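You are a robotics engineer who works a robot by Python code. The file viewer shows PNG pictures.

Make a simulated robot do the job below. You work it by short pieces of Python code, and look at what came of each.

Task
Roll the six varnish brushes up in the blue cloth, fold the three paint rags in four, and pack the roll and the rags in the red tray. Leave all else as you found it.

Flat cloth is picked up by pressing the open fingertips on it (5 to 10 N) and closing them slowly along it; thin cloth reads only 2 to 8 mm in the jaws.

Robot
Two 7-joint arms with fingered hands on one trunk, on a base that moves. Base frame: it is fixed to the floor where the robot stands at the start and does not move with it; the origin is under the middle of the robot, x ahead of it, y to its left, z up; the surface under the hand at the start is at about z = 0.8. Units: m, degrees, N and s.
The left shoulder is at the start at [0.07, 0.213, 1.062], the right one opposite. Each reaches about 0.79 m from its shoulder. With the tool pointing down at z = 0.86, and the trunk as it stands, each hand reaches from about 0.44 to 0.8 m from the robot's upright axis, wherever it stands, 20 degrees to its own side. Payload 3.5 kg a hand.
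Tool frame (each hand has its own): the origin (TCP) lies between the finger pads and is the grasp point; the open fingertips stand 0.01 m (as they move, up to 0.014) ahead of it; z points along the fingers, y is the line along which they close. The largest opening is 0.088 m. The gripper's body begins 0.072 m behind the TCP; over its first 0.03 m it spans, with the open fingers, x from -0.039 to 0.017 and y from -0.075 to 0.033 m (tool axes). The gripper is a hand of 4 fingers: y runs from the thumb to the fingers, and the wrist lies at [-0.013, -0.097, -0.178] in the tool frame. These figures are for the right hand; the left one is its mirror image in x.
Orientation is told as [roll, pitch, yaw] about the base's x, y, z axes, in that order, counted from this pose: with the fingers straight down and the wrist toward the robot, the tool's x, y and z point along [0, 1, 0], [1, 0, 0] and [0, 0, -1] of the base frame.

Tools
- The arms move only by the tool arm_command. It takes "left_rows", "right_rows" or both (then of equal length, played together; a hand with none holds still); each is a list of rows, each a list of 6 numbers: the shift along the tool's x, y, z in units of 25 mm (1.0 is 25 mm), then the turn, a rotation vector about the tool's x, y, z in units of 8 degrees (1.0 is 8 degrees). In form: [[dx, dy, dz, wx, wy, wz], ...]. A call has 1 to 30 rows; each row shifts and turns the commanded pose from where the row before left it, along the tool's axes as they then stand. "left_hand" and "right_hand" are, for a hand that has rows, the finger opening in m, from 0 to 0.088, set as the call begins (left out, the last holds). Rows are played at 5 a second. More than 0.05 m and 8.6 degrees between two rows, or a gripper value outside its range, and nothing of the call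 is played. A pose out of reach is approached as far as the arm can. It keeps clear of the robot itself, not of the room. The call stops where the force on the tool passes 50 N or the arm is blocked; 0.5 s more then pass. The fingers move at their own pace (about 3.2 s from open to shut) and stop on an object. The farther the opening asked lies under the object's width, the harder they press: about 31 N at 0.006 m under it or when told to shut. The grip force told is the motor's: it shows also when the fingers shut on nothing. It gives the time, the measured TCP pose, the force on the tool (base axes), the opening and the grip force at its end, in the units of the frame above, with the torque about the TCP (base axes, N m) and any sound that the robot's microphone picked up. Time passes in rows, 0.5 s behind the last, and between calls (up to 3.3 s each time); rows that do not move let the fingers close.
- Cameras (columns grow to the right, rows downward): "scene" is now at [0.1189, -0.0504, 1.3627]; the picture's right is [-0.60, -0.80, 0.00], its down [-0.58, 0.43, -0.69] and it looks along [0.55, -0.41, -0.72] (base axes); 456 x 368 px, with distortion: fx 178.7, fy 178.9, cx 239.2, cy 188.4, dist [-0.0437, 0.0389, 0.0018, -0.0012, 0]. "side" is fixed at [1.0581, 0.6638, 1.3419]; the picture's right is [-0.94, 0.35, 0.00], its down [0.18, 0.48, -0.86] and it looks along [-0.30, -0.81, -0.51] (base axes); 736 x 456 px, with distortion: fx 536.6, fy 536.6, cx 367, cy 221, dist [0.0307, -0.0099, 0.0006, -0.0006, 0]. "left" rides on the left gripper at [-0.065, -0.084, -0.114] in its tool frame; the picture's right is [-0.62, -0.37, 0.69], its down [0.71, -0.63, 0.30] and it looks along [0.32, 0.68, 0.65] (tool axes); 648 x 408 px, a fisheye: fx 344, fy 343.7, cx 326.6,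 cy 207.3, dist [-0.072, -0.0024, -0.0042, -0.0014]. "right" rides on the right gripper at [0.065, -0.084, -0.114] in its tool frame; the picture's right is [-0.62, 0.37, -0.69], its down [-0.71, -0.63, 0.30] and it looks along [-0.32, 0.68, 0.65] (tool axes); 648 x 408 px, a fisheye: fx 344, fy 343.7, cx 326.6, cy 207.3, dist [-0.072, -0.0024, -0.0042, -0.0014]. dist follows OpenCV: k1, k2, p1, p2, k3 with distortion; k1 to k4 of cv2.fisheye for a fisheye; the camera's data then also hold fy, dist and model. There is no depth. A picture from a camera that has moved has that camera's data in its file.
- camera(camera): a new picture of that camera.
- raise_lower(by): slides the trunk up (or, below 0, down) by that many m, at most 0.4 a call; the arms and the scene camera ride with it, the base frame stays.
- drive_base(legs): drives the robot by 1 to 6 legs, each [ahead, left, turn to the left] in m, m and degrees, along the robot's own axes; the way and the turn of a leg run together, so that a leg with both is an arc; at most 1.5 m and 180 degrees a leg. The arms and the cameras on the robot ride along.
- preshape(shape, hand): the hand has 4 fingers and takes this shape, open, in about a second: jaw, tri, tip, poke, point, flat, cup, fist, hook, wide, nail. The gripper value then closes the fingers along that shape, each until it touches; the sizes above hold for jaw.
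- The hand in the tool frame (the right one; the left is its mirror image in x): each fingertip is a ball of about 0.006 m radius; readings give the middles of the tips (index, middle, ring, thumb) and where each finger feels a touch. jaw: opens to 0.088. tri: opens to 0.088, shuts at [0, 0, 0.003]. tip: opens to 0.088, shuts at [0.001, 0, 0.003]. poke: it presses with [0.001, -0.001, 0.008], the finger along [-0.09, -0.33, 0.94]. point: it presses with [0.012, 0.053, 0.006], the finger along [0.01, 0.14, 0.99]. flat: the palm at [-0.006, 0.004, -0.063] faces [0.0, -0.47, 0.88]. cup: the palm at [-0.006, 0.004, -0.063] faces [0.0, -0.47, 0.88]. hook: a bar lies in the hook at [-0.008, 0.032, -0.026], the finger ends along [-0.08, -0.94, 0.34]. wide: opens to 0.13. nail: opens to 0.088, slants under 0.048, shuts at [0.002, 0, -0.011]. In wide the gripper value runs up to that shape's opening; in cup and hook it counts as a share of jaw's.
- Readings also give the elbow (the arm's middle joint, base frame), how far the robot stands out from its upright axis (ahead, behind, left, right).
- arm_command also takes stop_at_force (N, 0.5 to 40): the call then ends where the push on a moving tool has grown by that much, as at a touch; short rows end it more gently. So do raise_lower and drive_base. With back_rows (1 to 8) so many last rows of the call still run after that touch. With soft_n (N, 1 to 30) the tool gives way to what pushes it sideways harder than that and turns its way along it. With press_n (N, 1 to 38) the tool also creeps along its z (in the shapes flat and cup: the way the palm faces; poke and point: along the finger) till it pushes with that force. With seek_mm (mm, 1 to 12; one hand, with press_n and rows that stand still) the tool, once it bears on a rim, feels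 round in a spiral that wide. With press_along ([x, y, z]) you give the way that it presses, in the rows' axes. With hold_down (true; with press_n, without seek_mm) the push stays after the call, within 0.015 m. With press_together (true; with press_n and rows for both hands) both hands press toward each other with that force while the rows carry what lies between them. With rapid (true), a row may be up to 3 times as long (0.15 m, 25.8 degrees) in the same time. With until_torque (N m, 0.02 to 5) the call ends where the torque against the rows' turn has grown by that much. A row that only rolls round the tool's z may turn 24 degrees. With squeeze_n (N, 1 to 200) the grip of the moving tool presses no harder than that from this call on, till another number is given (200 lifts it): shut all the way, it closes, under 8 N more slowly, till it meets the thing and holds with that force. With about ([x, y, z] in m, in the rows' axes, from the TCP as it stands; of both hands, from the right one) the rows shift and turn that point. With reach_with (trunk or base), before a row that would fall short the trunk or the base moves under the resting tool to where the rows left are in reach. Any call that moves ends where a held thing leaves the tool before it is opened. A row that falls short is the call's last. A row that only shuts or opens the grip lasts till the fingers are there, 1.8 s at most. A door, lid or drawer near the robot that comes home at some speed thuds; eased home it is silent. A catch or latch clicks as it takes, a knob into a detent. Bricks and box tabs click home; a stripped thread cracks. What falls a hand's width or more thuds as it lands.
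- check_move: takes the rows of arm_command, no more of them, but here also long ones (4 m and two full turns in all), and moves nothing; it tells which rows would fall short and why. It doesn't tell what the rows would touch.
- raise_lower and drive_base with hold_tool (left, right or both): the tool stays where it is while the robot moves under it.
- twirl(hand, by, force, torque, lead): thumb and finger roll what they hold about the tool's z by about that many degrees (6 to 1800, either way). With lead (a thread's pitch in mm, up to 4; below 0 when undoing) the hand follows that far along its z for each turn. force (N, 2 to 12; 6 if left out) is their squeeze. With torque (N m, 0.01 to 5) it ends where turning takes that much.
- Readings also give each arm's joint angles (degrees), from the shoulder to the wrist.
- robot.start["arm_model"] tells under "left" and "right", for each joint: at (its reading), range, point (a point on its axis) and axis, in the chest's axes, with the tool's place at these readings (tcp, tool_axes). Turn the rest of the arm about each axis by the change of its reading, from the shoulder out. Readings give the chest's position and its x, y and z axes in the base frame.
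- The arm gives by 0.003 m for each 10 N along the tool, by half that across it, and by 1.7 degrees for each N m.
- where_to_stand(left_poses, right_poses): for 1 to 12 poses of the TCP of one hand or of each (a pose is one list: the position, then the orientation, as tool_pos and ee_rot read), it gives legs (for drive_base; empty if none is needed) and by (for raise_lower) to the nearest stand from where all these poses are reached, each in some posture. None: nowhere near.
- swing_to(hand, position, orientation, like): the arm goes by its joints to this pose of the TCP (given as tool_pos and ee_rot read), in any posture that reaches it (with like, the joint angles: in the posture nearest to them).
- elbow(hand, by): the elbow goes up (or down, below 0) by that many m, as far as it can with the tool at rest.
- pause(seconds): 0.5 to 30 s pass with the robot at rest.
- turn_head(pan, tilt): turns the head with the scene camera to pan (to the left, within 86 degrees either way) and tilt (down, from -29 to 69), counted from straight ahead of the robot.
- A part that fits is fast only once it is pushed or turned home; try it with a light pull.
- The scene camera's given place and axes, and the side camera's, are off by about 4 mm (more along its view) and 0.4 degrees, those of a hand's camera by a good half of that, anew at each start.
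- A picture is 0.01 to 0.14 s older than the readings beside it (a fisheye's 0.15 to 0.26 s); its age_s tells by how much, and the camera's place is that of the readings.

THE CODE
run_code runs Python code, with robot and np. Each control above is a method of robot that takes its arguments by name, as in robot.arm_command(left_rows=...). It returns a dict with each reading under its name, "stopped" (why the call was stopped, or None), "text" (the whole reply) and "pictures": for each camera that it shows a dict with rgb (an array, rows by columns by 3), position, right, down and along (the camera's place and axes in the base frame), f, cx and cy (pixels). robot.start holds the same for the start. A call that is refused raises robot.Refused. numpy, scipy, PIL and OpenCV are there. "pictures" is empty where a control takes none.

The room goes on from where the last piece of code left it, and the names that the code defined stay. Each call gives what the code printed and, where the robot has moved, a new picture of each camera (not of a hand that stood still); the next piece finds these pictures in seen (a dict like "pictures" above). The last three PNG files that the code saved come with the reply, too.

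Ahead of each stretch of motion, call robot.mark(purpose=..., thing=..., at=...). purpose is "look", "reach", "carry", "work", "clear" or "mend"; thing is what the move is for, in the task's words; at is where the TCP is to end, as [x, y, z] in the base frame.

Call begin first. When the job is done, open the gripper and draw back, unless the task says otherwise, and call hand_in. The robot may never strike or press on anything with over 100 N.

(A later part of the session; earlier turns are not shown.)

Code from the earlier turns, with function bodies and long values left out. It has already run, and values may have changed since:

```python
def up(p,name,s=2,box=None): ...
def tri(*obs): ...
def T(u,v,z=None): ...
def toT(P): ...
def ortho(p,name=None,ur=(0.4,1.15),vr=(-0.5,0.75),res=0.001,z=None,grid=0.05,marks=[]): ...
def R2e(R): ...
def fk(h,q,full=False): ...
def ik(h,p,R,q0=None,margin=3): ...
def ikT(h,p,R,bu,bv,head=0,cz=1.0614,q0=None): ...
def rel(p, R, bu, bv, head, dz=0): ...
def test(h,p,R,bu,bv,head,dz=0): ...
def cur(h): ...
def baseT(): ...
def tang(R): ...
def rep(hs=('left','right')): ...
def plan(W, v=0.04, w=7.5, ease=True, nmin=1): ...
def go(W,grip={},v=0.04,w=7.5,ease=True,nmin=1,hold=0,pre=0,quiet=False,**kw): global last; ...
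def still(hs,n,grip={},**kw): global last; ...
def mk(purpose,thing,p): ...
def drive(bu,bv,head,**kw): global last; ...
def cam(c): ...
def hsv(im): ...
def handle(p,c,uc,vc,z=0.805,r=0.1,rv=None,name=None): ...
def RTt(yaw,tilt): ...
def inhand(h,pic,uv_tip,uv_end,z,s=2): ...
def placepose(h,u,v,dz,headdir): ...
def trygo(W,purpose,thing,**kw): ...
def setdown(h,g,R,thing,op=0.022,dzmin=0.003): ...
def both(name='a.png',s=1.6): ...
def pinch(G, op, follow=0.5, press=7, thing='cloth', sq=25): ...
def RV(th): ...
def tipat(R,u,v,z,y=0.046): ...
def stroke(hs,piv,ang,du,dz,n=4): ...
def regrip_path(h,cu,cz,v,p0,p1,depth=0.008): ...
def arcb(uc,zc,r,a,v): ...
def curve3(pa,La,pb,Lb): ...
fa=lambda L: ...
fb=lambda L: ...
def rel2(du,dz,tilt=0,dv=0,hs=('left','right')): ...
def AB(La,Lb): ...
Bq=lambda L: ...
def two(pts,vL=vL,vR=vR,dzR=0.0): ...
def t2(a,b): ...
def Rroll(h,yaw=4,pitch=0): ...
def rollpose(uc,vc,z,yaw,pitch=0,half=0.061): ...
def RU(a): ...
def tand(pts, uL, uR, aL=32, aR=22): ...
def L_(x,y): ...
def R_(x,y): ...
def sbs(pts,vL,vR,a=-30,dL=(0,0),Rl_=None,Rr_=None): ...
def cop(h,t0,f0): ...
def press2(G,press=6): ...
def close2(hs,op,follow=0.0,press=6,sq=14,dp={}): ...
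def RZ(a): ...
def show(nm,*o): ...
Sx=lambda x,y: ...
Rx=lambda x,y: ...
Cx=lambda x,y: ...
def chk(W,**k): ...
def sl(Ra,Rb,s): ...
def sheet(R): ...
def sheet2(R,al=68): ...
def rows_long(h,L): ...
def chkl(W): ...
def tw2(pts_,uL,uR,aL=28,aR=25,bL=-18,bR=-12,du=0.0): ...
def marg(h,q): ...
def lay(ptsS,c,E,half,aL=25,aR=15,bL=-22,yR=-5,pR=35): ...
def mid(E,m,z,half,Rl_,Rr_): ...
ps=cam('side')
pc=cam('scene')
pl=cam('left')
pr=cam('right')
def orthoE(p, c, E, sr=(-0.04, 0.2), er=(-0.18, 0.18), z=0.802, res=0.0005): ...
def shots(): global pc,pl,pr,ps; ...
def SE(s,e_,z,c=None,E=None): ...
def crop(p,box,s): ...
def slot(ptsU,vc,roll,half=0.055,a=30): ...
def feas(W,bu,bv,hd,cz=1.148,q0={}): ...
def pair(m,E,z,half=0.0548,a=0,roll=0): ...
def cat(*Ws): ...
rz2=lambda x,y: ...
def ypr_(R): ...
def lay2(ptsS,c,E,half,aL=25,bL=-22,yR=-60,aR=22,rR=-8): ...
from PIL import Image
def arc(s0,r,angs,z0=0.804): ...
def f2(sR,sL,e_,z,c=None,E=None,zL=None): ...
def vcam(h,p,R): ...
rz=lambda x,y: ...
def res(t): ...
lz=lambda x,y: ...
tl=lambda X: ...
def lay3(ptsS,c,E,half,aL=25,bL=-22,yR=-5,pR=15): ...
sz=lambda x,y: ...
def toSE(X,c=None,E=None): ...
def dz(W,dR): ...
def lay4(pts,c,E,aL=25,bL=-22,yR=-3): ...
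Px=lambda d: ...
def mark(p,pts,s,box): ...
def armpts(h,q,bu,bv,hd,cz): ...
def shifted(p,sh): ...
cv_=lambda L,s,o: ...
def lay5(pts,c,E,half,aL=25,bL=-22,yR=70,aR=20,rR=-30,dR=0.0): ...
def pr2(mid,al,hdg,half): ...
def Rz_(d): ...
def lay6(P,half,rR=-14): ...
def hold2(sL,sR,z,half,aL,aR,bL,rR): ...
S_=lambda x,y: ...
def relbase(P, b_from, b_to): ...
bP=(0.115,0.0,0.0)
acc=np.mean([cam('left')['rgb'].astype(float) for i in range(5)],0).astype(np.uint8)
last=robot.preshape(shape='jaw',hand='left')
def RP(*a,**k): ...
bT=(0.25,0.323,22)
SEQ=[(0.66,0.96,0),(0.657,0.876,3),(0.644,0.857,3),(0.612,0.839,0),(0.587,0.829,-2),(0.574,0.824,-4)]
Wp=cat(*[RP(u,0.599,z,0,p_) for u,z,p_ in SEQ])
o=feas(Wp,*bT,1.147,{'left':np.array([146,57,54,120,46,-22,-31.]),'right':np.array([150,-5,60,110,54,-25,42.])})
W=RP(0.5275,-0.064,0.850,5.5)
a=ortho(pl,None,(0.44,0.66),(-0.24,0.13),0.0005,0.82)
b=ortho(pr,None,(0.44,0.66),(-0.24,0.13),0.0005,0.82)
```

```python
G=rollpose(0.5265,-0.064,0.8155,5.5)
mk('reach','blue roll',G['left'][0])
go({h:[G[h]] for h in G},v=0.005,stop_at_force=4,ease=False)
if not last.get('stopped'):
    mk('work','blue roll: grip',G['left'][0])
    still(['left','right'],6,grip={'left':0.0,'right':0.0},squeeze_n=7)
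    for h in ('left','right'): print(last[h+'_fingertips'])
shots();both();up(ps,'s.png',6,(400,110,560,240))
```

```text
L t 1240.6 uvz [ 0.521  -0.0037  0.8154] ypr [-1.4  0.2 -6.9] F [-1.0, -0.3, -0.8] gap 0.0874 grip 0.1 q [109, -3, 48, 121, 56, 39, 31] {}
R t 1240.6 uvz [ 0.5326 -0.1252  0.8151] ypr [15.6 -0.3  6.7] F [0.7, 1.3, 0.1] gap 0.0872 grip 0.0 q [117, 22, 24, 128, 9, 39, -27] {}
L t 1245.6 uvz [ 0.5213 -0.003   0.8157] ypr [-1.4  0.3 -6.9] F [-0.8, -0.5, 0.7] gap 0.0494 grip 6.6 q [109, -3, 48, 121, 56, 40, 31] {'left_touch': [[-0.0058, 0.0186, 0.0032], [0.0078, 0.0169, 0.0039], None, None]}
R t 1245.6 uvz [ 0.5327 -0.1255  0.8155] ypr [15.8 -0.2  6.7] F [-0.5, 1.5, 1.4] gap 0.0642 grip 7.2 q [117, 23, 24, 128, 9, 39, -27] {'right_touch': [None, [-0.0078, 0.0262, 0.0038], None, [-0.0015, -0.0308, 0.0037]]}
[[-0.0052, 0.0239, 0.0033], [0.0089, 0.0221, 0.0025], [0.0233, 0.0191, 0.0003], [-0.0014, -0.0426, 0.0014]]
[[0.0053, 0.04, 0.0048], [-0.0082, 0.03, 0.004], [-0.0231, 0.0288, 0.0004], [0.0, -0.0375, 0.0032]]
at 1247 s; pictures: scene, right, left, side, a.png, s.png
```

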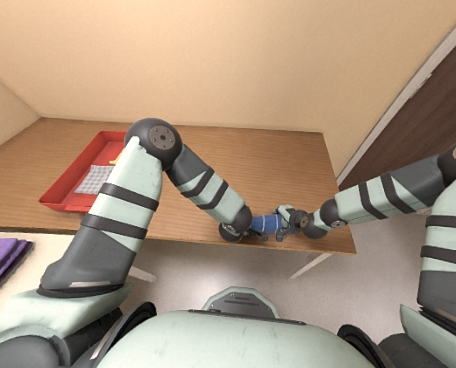

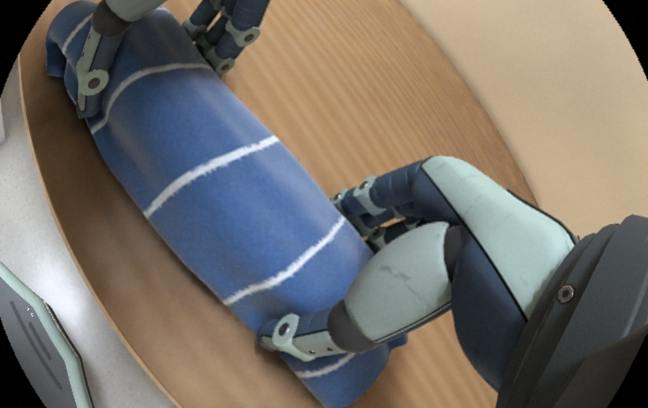

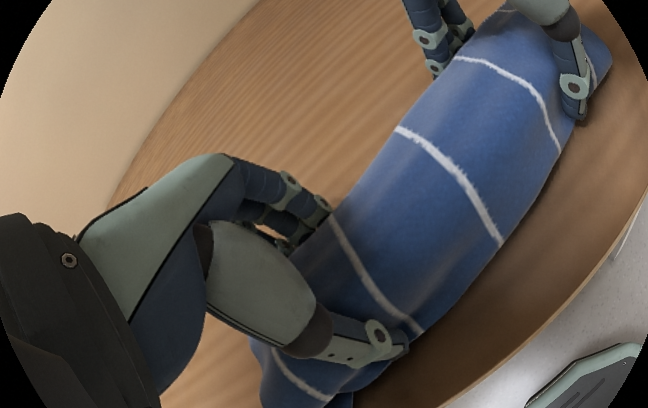

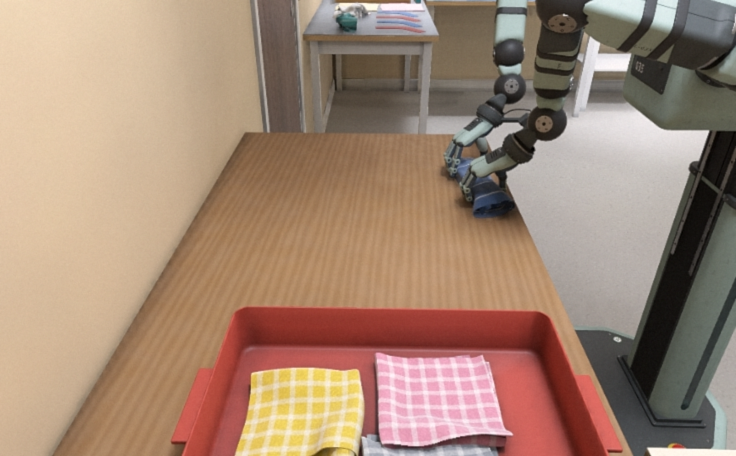

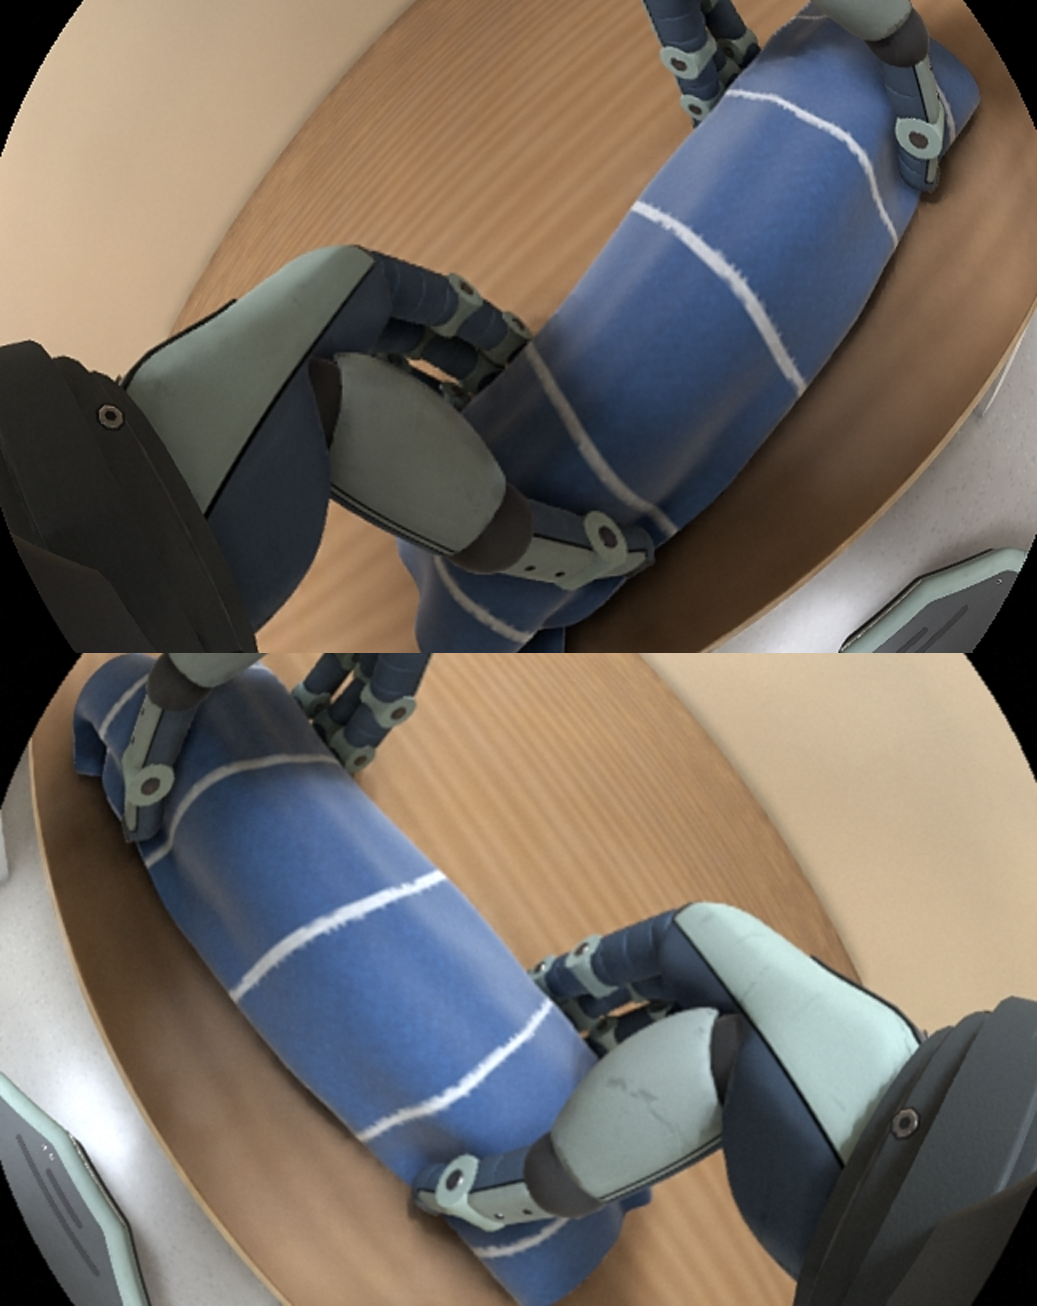

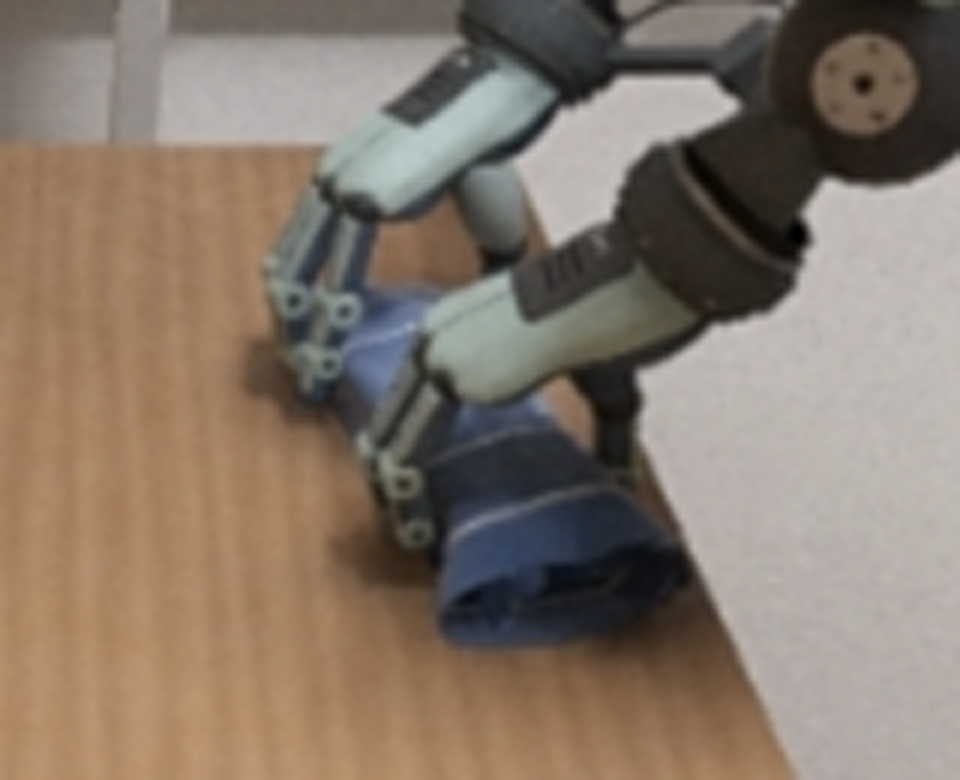

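```python
W=cat(RP(0.528,-0.064,0.832,5.5),RP(0.535,-0.06,0.875,4.5))
ok=trygo(W,'carry','blue roll',v=[0.005,0.009])
for h in ('left','right'): print(last[h+'_fingertips'])
shots();both();up(ps,'s.png',6,(400,90,560,240))
```

```text
L t 1249.7 uvz [0.5306 0.0008 0.8746] ypr [-2.4 -0.3 -7.3] F [-0.3, 0.3, -2.0] gap 0.0488 grip 7.0 q [119, 3, 52, 125, 55, 31, 28] {'left_touch': [[-0.0045, 0.019, 0.0028], [0.0086, 0.0167, 0.0031], None, None]}
R t 1249.7 uvz [ 0.5405 -0.1204  0.8744] ypr [14.6 -0.1  7.3] F [0.2, 1.0, -0.5] gap 0.0632 grip 6.6 q [129, 23, 27, 132, 17, 32, -18] {'right_touch': [None, [-0.0078, 0.0266, 0.0005], None, [-0.0011, -0.0298, 0.0025]]}
[[-0.0057, 0.0229, 0.0039], [0.0085, 0.0212, 0.0029], [0.0233, 0.0191, 0.0003], [-0.0014, -0.0426, 0.0014]]
[[0.0051, 0.0412, 0.005], [-0.0082, 0.03, 0.004], [-0.0228, 0.0296, 0.0003], [-0.0003, -0.0359, 0.0035]]
at 1251 s; pictures: scene, right, left, side, a.png, s.png
```

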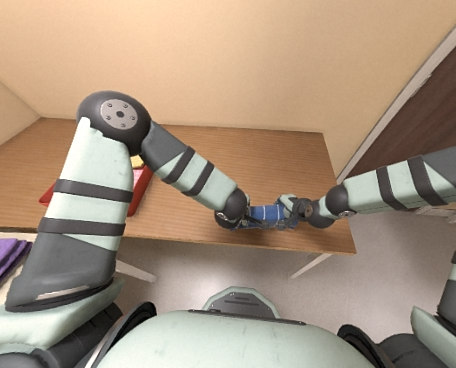

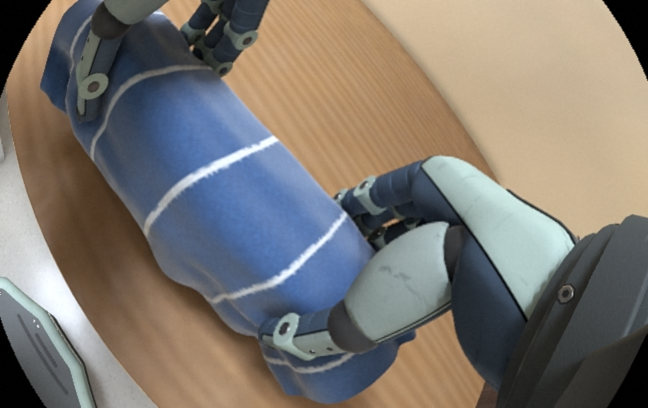

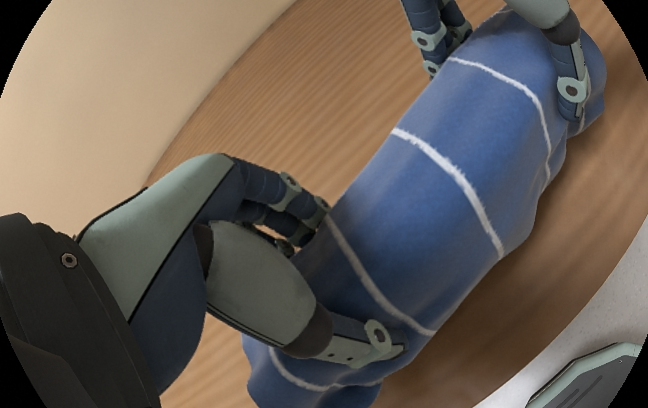

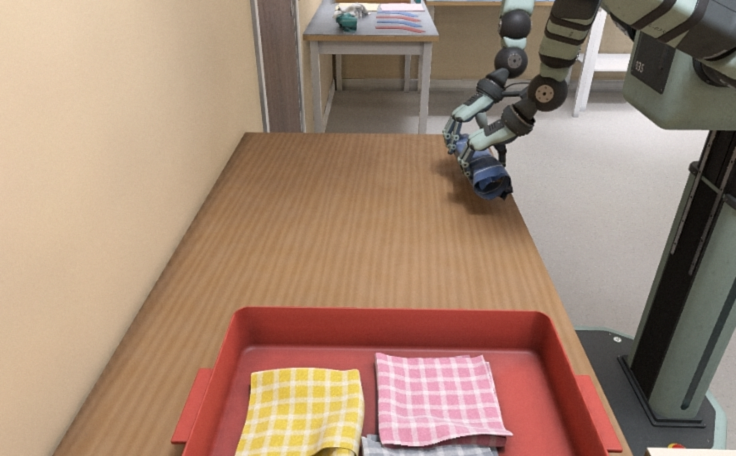

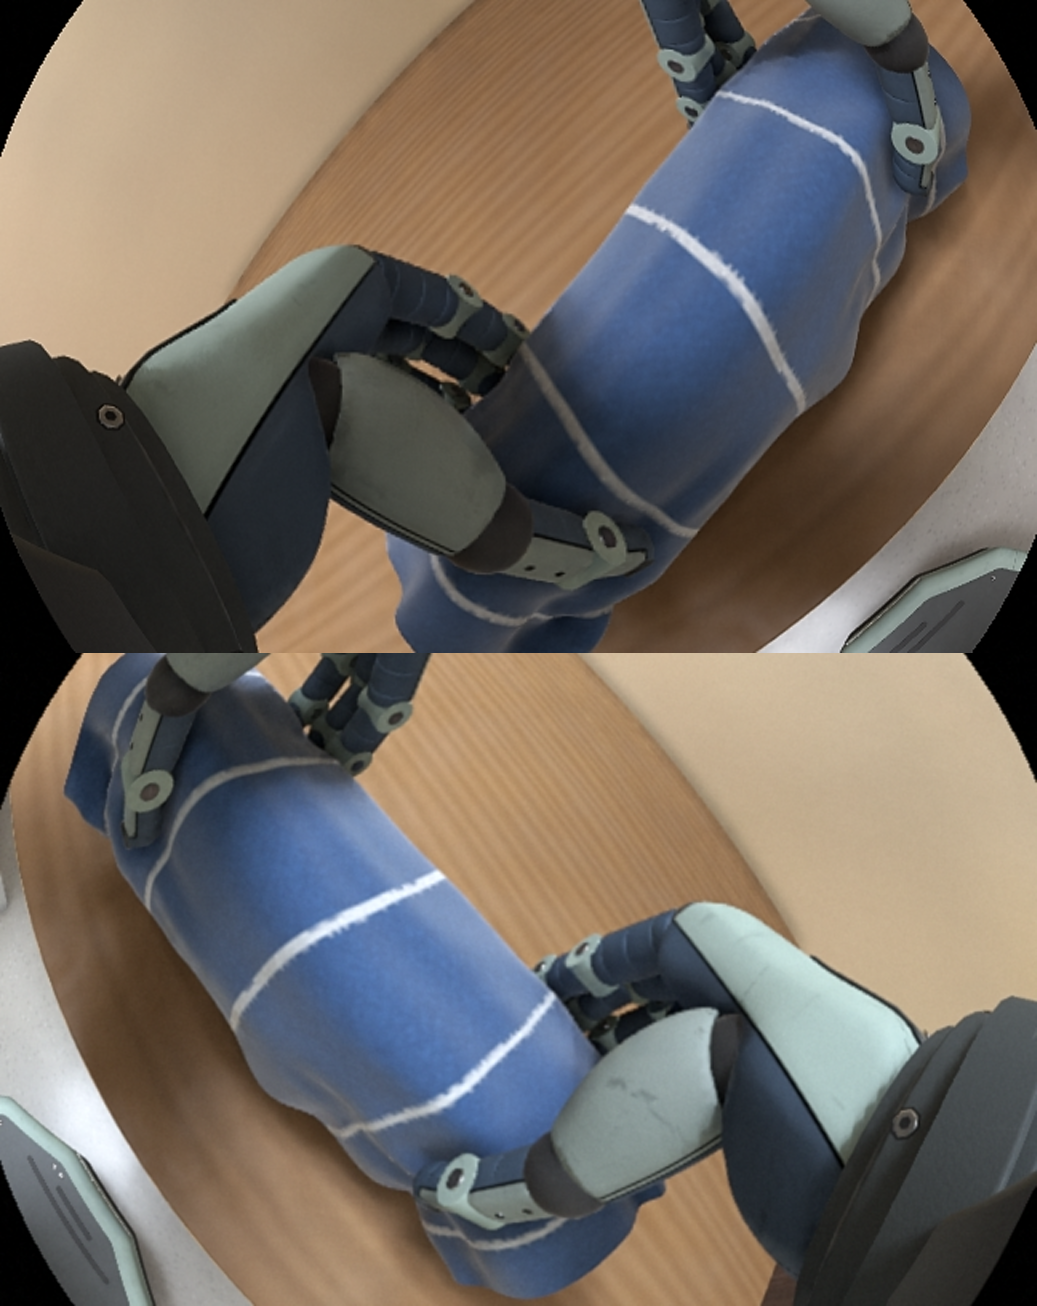

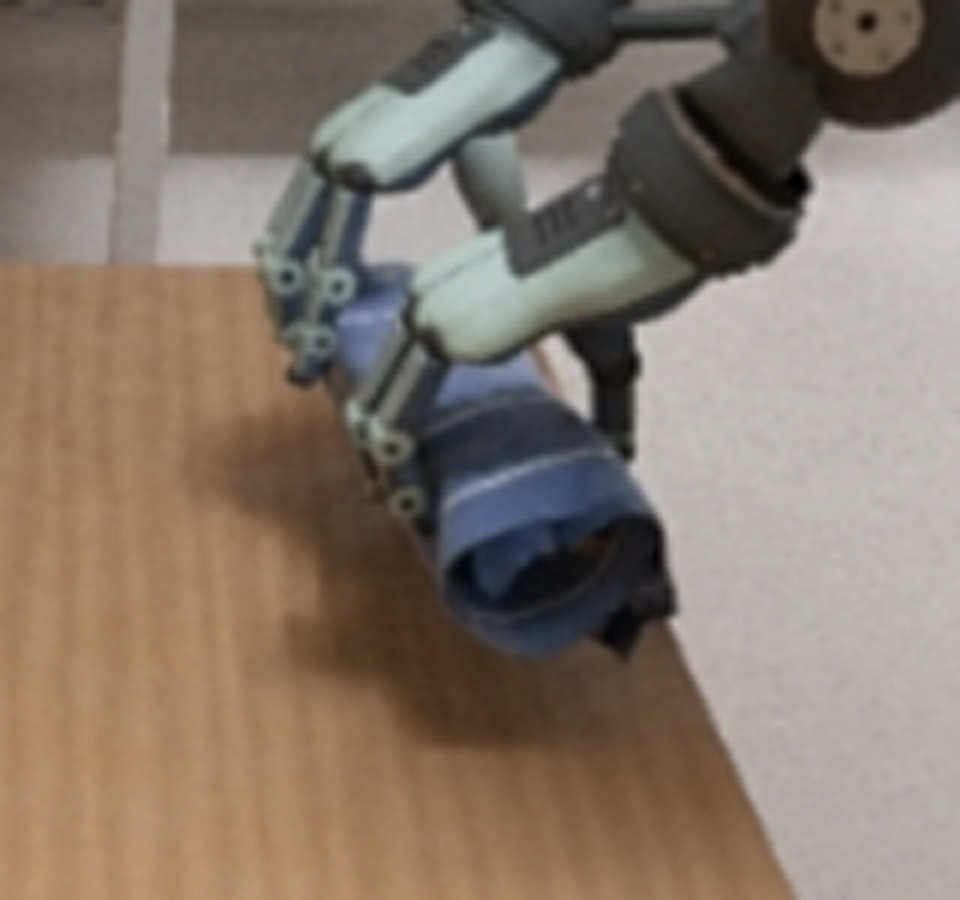

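```python
G1=relbase(rollpose(0.66,0.599,0.968,0),baseT(),bT)
W=cat(RP(0.555,-0.02,0.925,-4),{h:[G1[h]] for h in G1})
print(chkl(W),toT(G1['left'][0]),toT(G1['right'][0]))
ok=trygo(W,'carry','blue roll',v=0.018,w=4)
if ok and last['left_finger_gap']>0.04 and last['right_finger_gap']>0.05:
    mk('carry','blue roll',T(0.66,0.66,0.968))
    drive(*bT);rep()
for h in ('left','right'): print(last[h+'_fingertips'])
shots();both();up(ps,'s.png',4,(330,200,620,456))
```

```text
(True, '') [0.6205 0.1489 0.968 ] [0.5746 0.0358 0.968 ]
L t 1255.5 uvz [0.621  0.1497 0.9682] ypr [-29.4   0.2  -7.2] F [-0.3, -0.9, -2.3] gap 0.0486 grip 7.1 q [131, 46, 43, 114, 31, -3, -49] {'left_touch': [[-0.0056, 0.0186, 0.0036], [0.009, 0.0169, 0.003], None, [-0.0008, -0.0364, -0.0013]]}
R t 1255.5 uvz [0.5753 0.0381 0.9678] ypr [-12.3  -0.    6.8] F [0.5, 1.9, -0.9] gap 0.0628 grip 7.1 q [141, -14, 51, 109, 48, -1, 43] {'right_touch': [None, [-0.0076, 0.0269, 0.001], None, [0.0004, -0.029, 0.003]]}
base [ 0.2501  0.3235 22.1   ] None chest z 1.1462
L t 1259.0 uvz [0.6617 0.6661 0.9678] ypr [-7.1  0.1 -7. ] F [-0.4, -0.8, -2.0] gap 0.0486 grip 7.3 q [132, 46, 43, 114, 31, -3, -49] {'left_touch': [[-0.0049, 0.019, 0.0031], [0.0087, 0.0167, 0.0033], None, [-0.0009, -0.0358, -0.0039]]}
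R t 1259.0 uvz [0.6618 0.545  0.9673] ypr [ 9.9 -0.   6.7] F [-0.1, 1.8, -1.0] gap 0.0628 grip 7.3 q [137, -11, 55, 108, 54, 1, 40] {'right_touch': [None, [-0.0073, 0.0269, 0.0005], None, [-0.0005, -0.0289, 0.003]]}
[[-0.0057, 0.0229, 0.0039], [0.0085, 0.0212, 0.0029], [0.0233, 0.0191, 0.0003], [-0.0007, -0.042, 0.0014]]
[[0.0051, 0.0412, 0.005], [-0.0082, 0.03, 0.004], [-0.0234, 0.0295, 0.0004], [0.001, -0.0354, 0.0025]]
at 1259 s; pictures: scene, right, left, side, a.png, s.png
```

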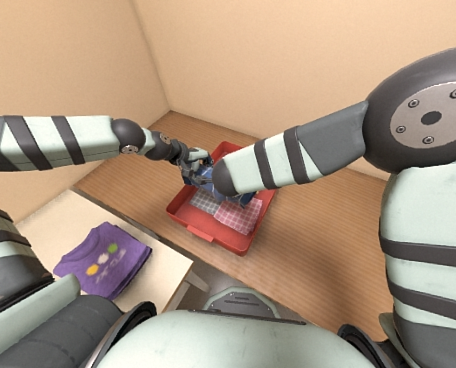

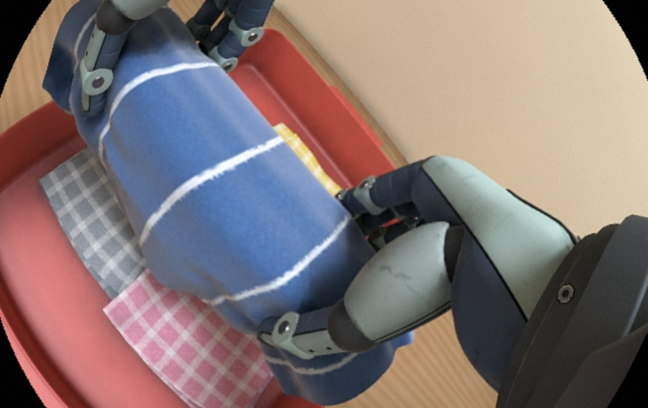

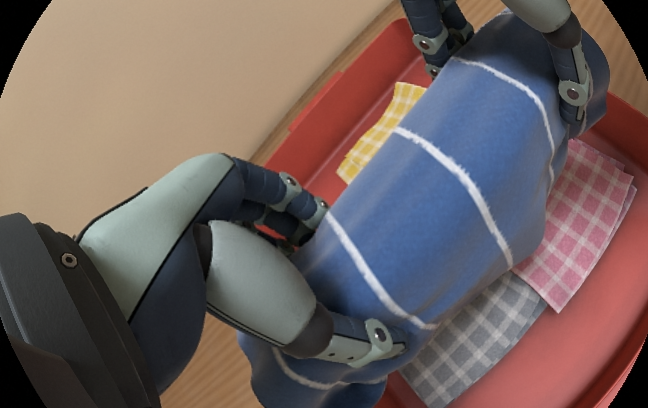

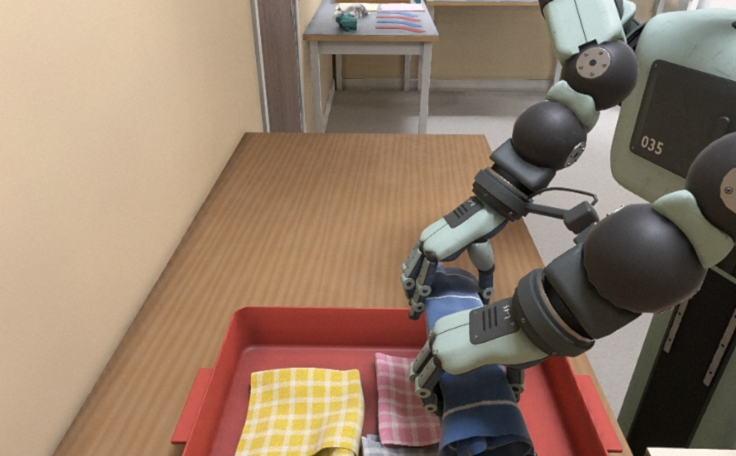

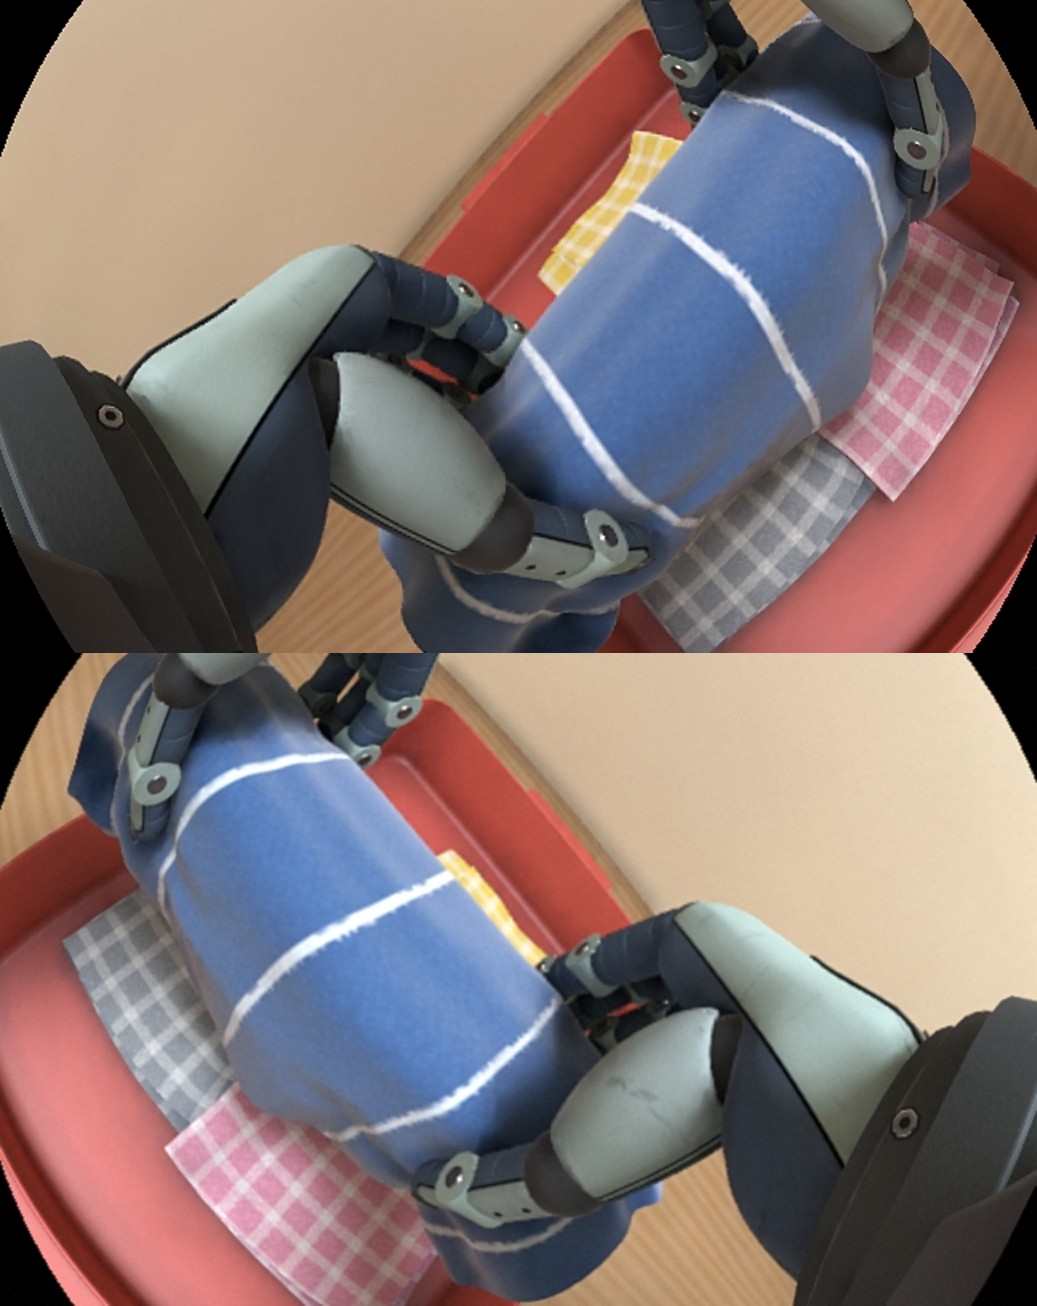

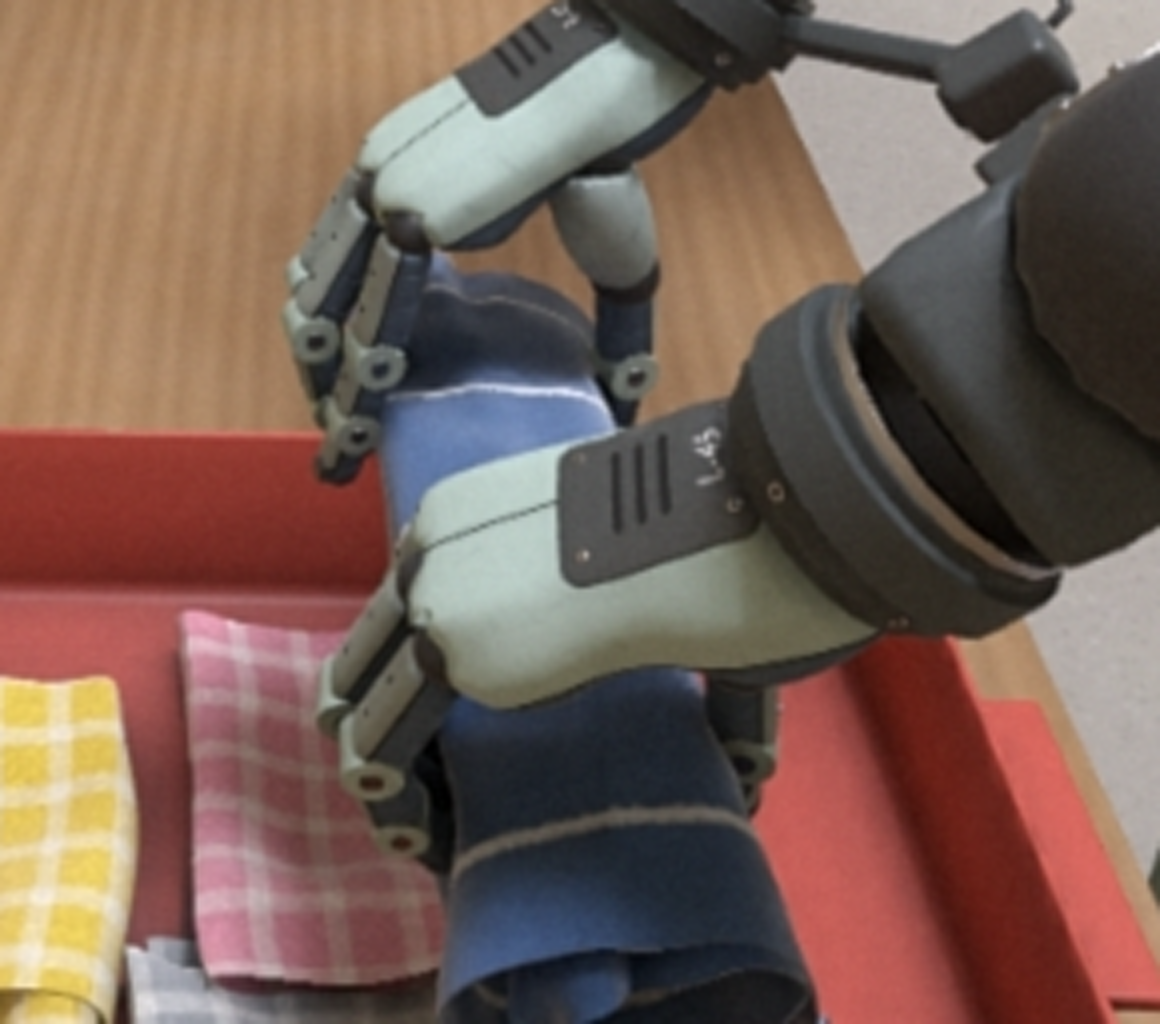

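```python
shots()
rep()
up(ps,'side.png',2,None) if False else None
from PIL import Image
Image.fromarray(ps['rgb']).resize((1472,912)).save('side.png')
Image.fromarray(pc['rgb']).resize((1368,1104)).save('scene.png')
```

```text
L t 1259.0 uvz [0.6617 0.6661 0.9678] ypr [-7.1  0.1 -7. ] F [-0.4, -0.8, -2.0] gap 0.0486 grip 7.3 q [132, 46, 43, 114, 31, -3, -49] {'left_touch': [[-0.0049, 0.019, 0.0031], [0.0087, 0.0167, 0.0033], None, [-0.0009, -0.0358, -0.0039]]}
R t 1259.0 uvz [0.6618 0.545  0.9673] ypr [ 9.9 -0.   6.7] F [-0.1, 1.8, -1.0] gap 0.0628 grip 7.3 q [137, -11, 55, 108, 54, 1, 40] {'right_touch': [None, [-0.0073, 0.0269, 0.0005], None, [-0.0005, -0.0289, 0.003]]}
at 1259 s; pictures: side.png, scene.png
```

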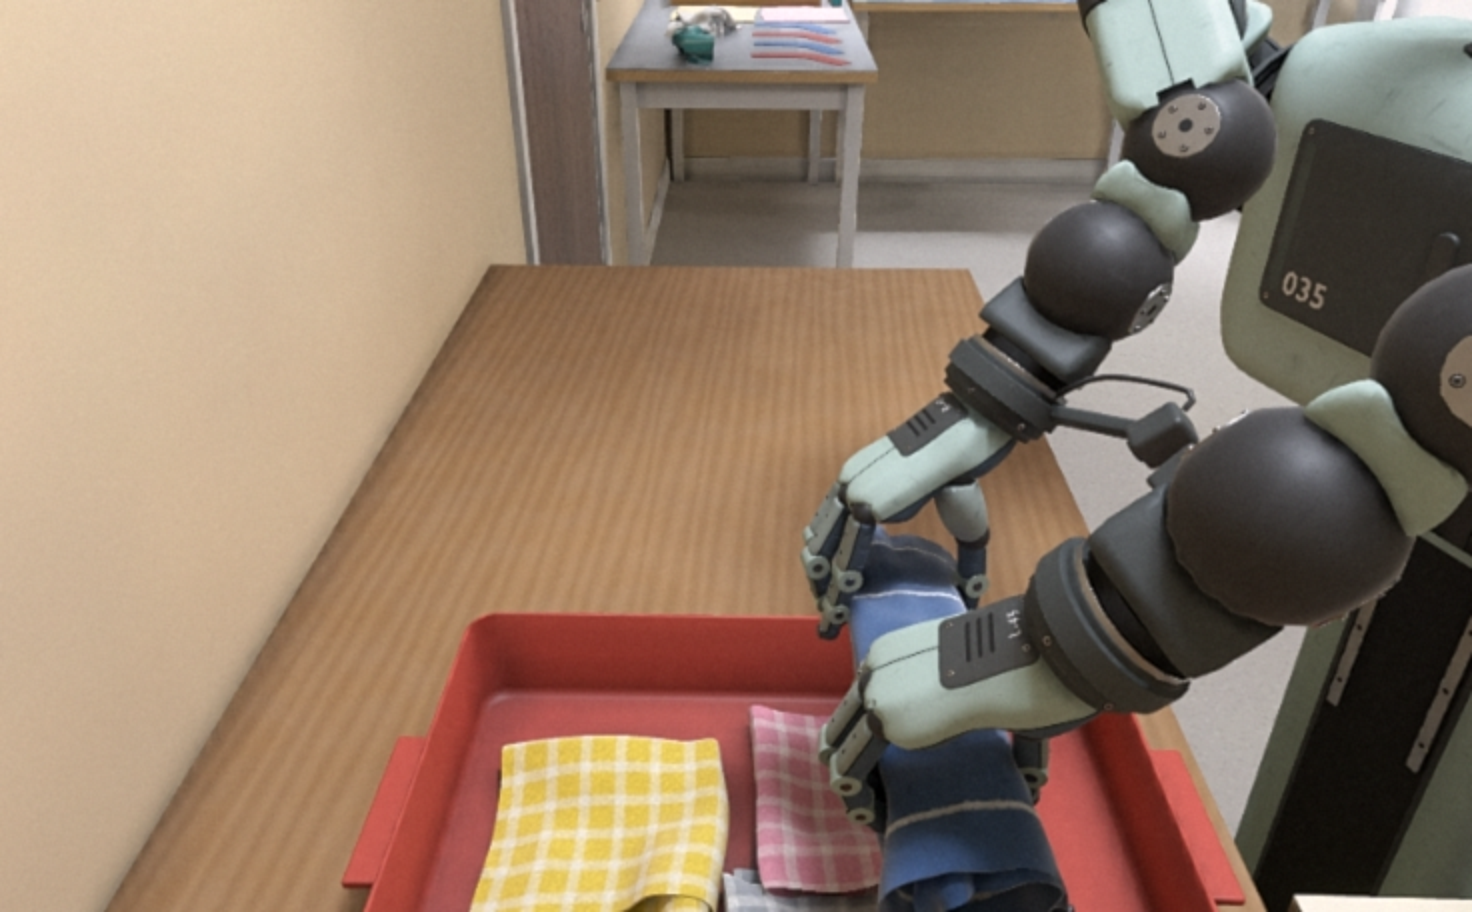

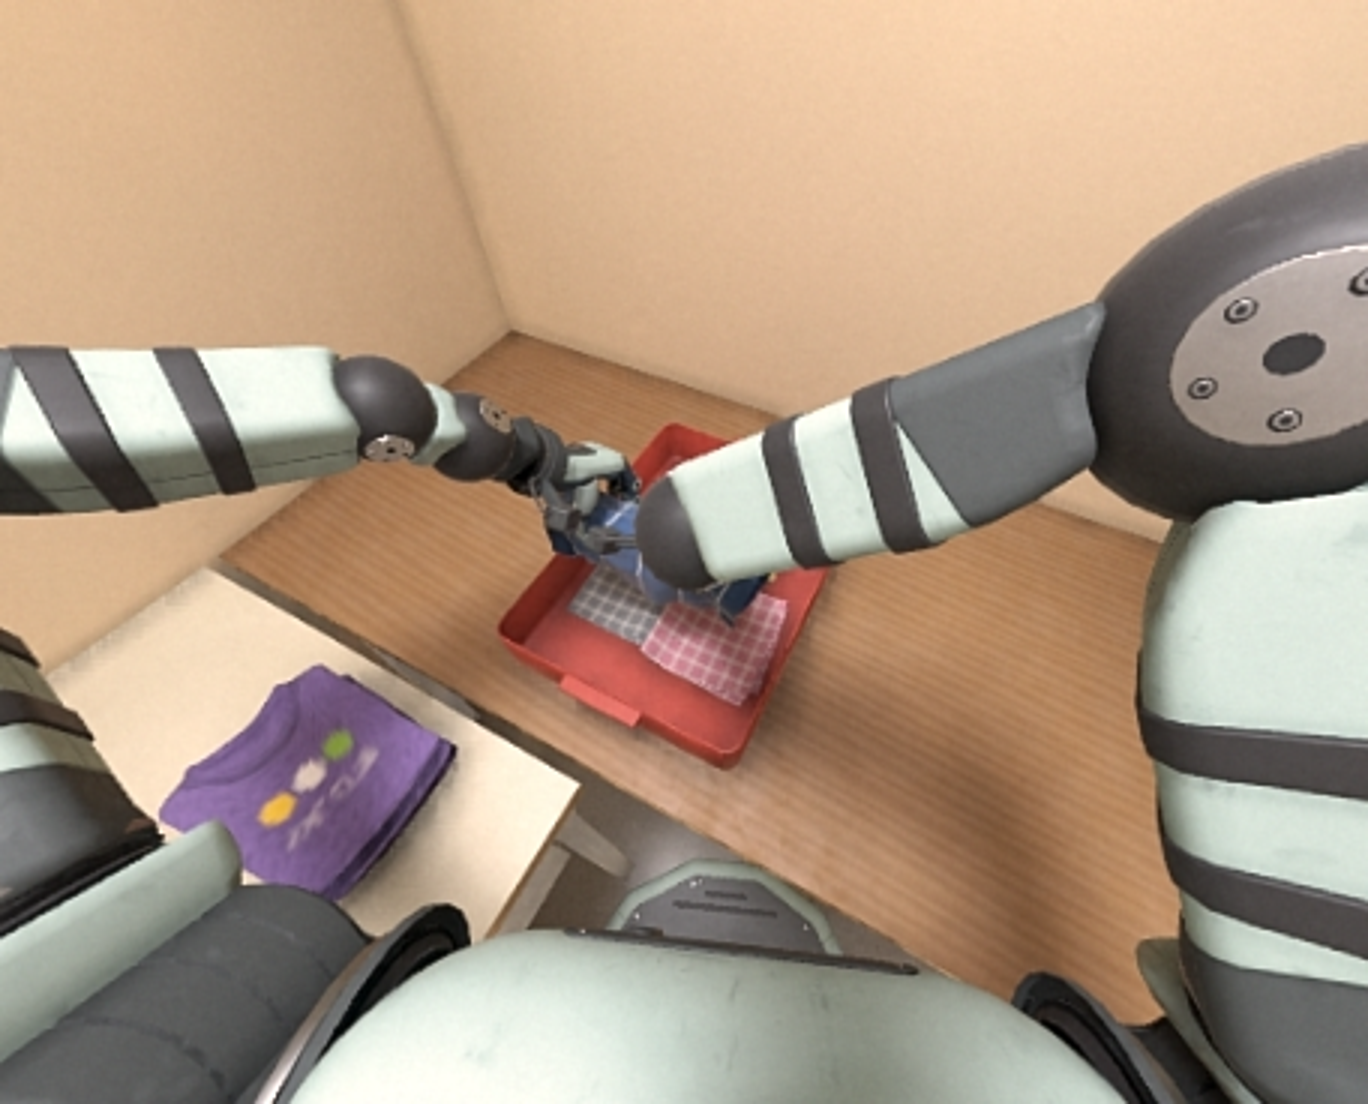

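```python
Image.fromarray(pl['rgb']).resize((1296,816),Image.LANCZOS).save('l.png')
Image.fromarray(pr['rgb']).resize((1296,816),Image.LANCZOS).save('r.png')
```

```text
at 1259 s; pictures: l.png, r.png
```

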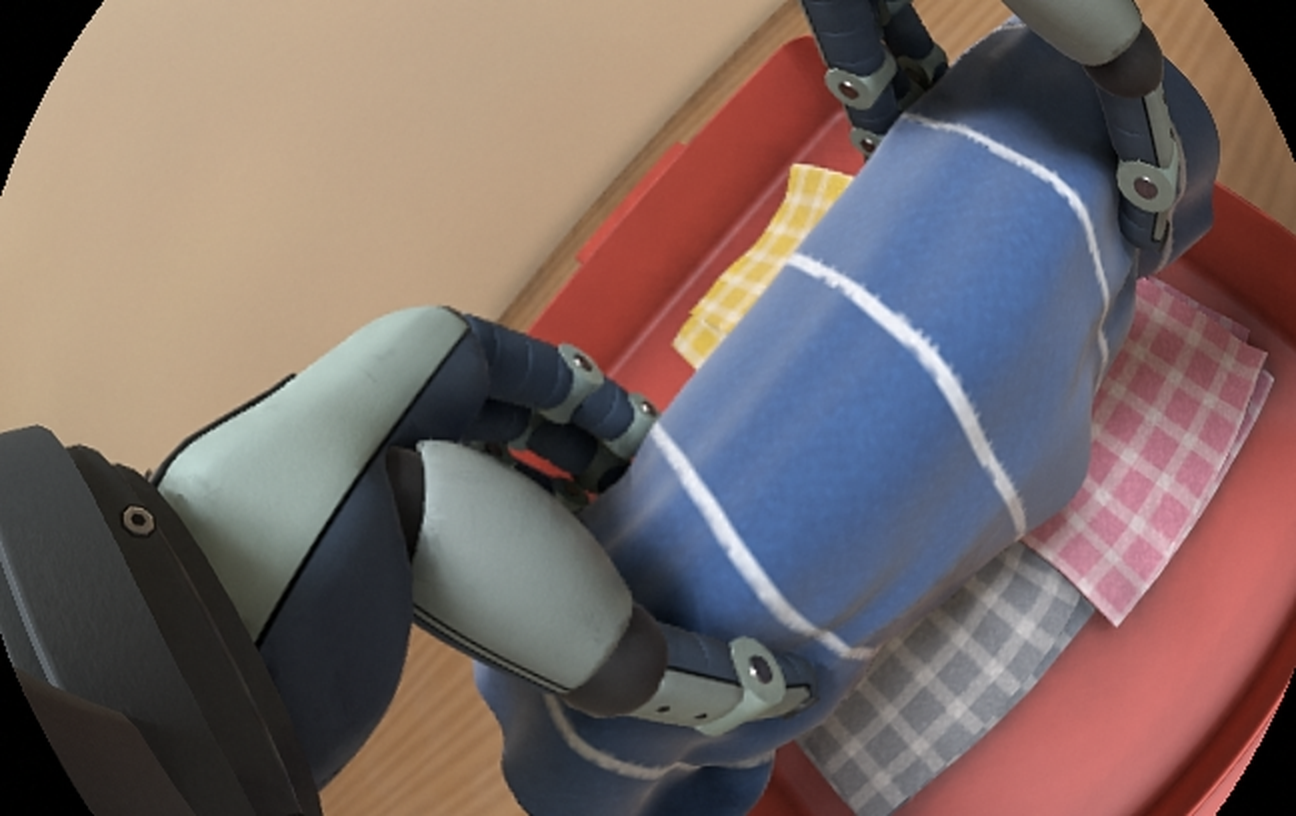

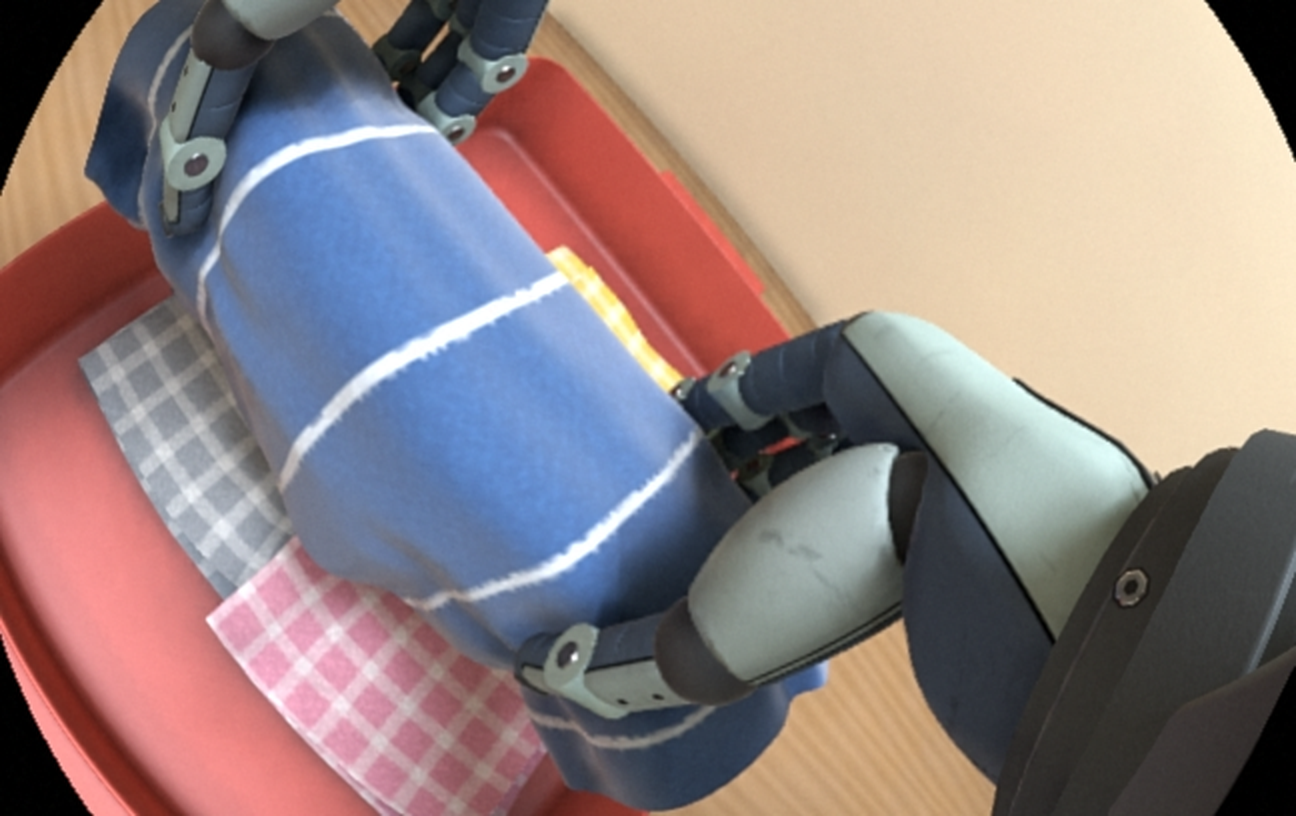

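```python
for a,b in (((1020,535),(285,490)),((1083,490),(305,560)),((865,655),(205,320))):
    X,e=tri((pl,np.array(a)/2),(pr,np.array(b)/2)); print(toT(X).round(3),np.round(e,4))
X,e=tri((pl,np.array((1116,626))/2),(pr,np.array((207,621))/2)); print('pink corner',toT(X).round(3),np.round(e,4))
up(pc,'sc.png',8,(170,150,290,260))
```

```text
[0.631 0.608 0.89 ] [0.0031 0.0031]
[0.621 0.588 0.901] [0.0021 0.0021]
[0.637 0.665 0.902] [0.0025 0.0025]
pink corner [0.593 0.6   0.804] [0.0025 0.0025]
at 1259 s; pictures: sc.png
```

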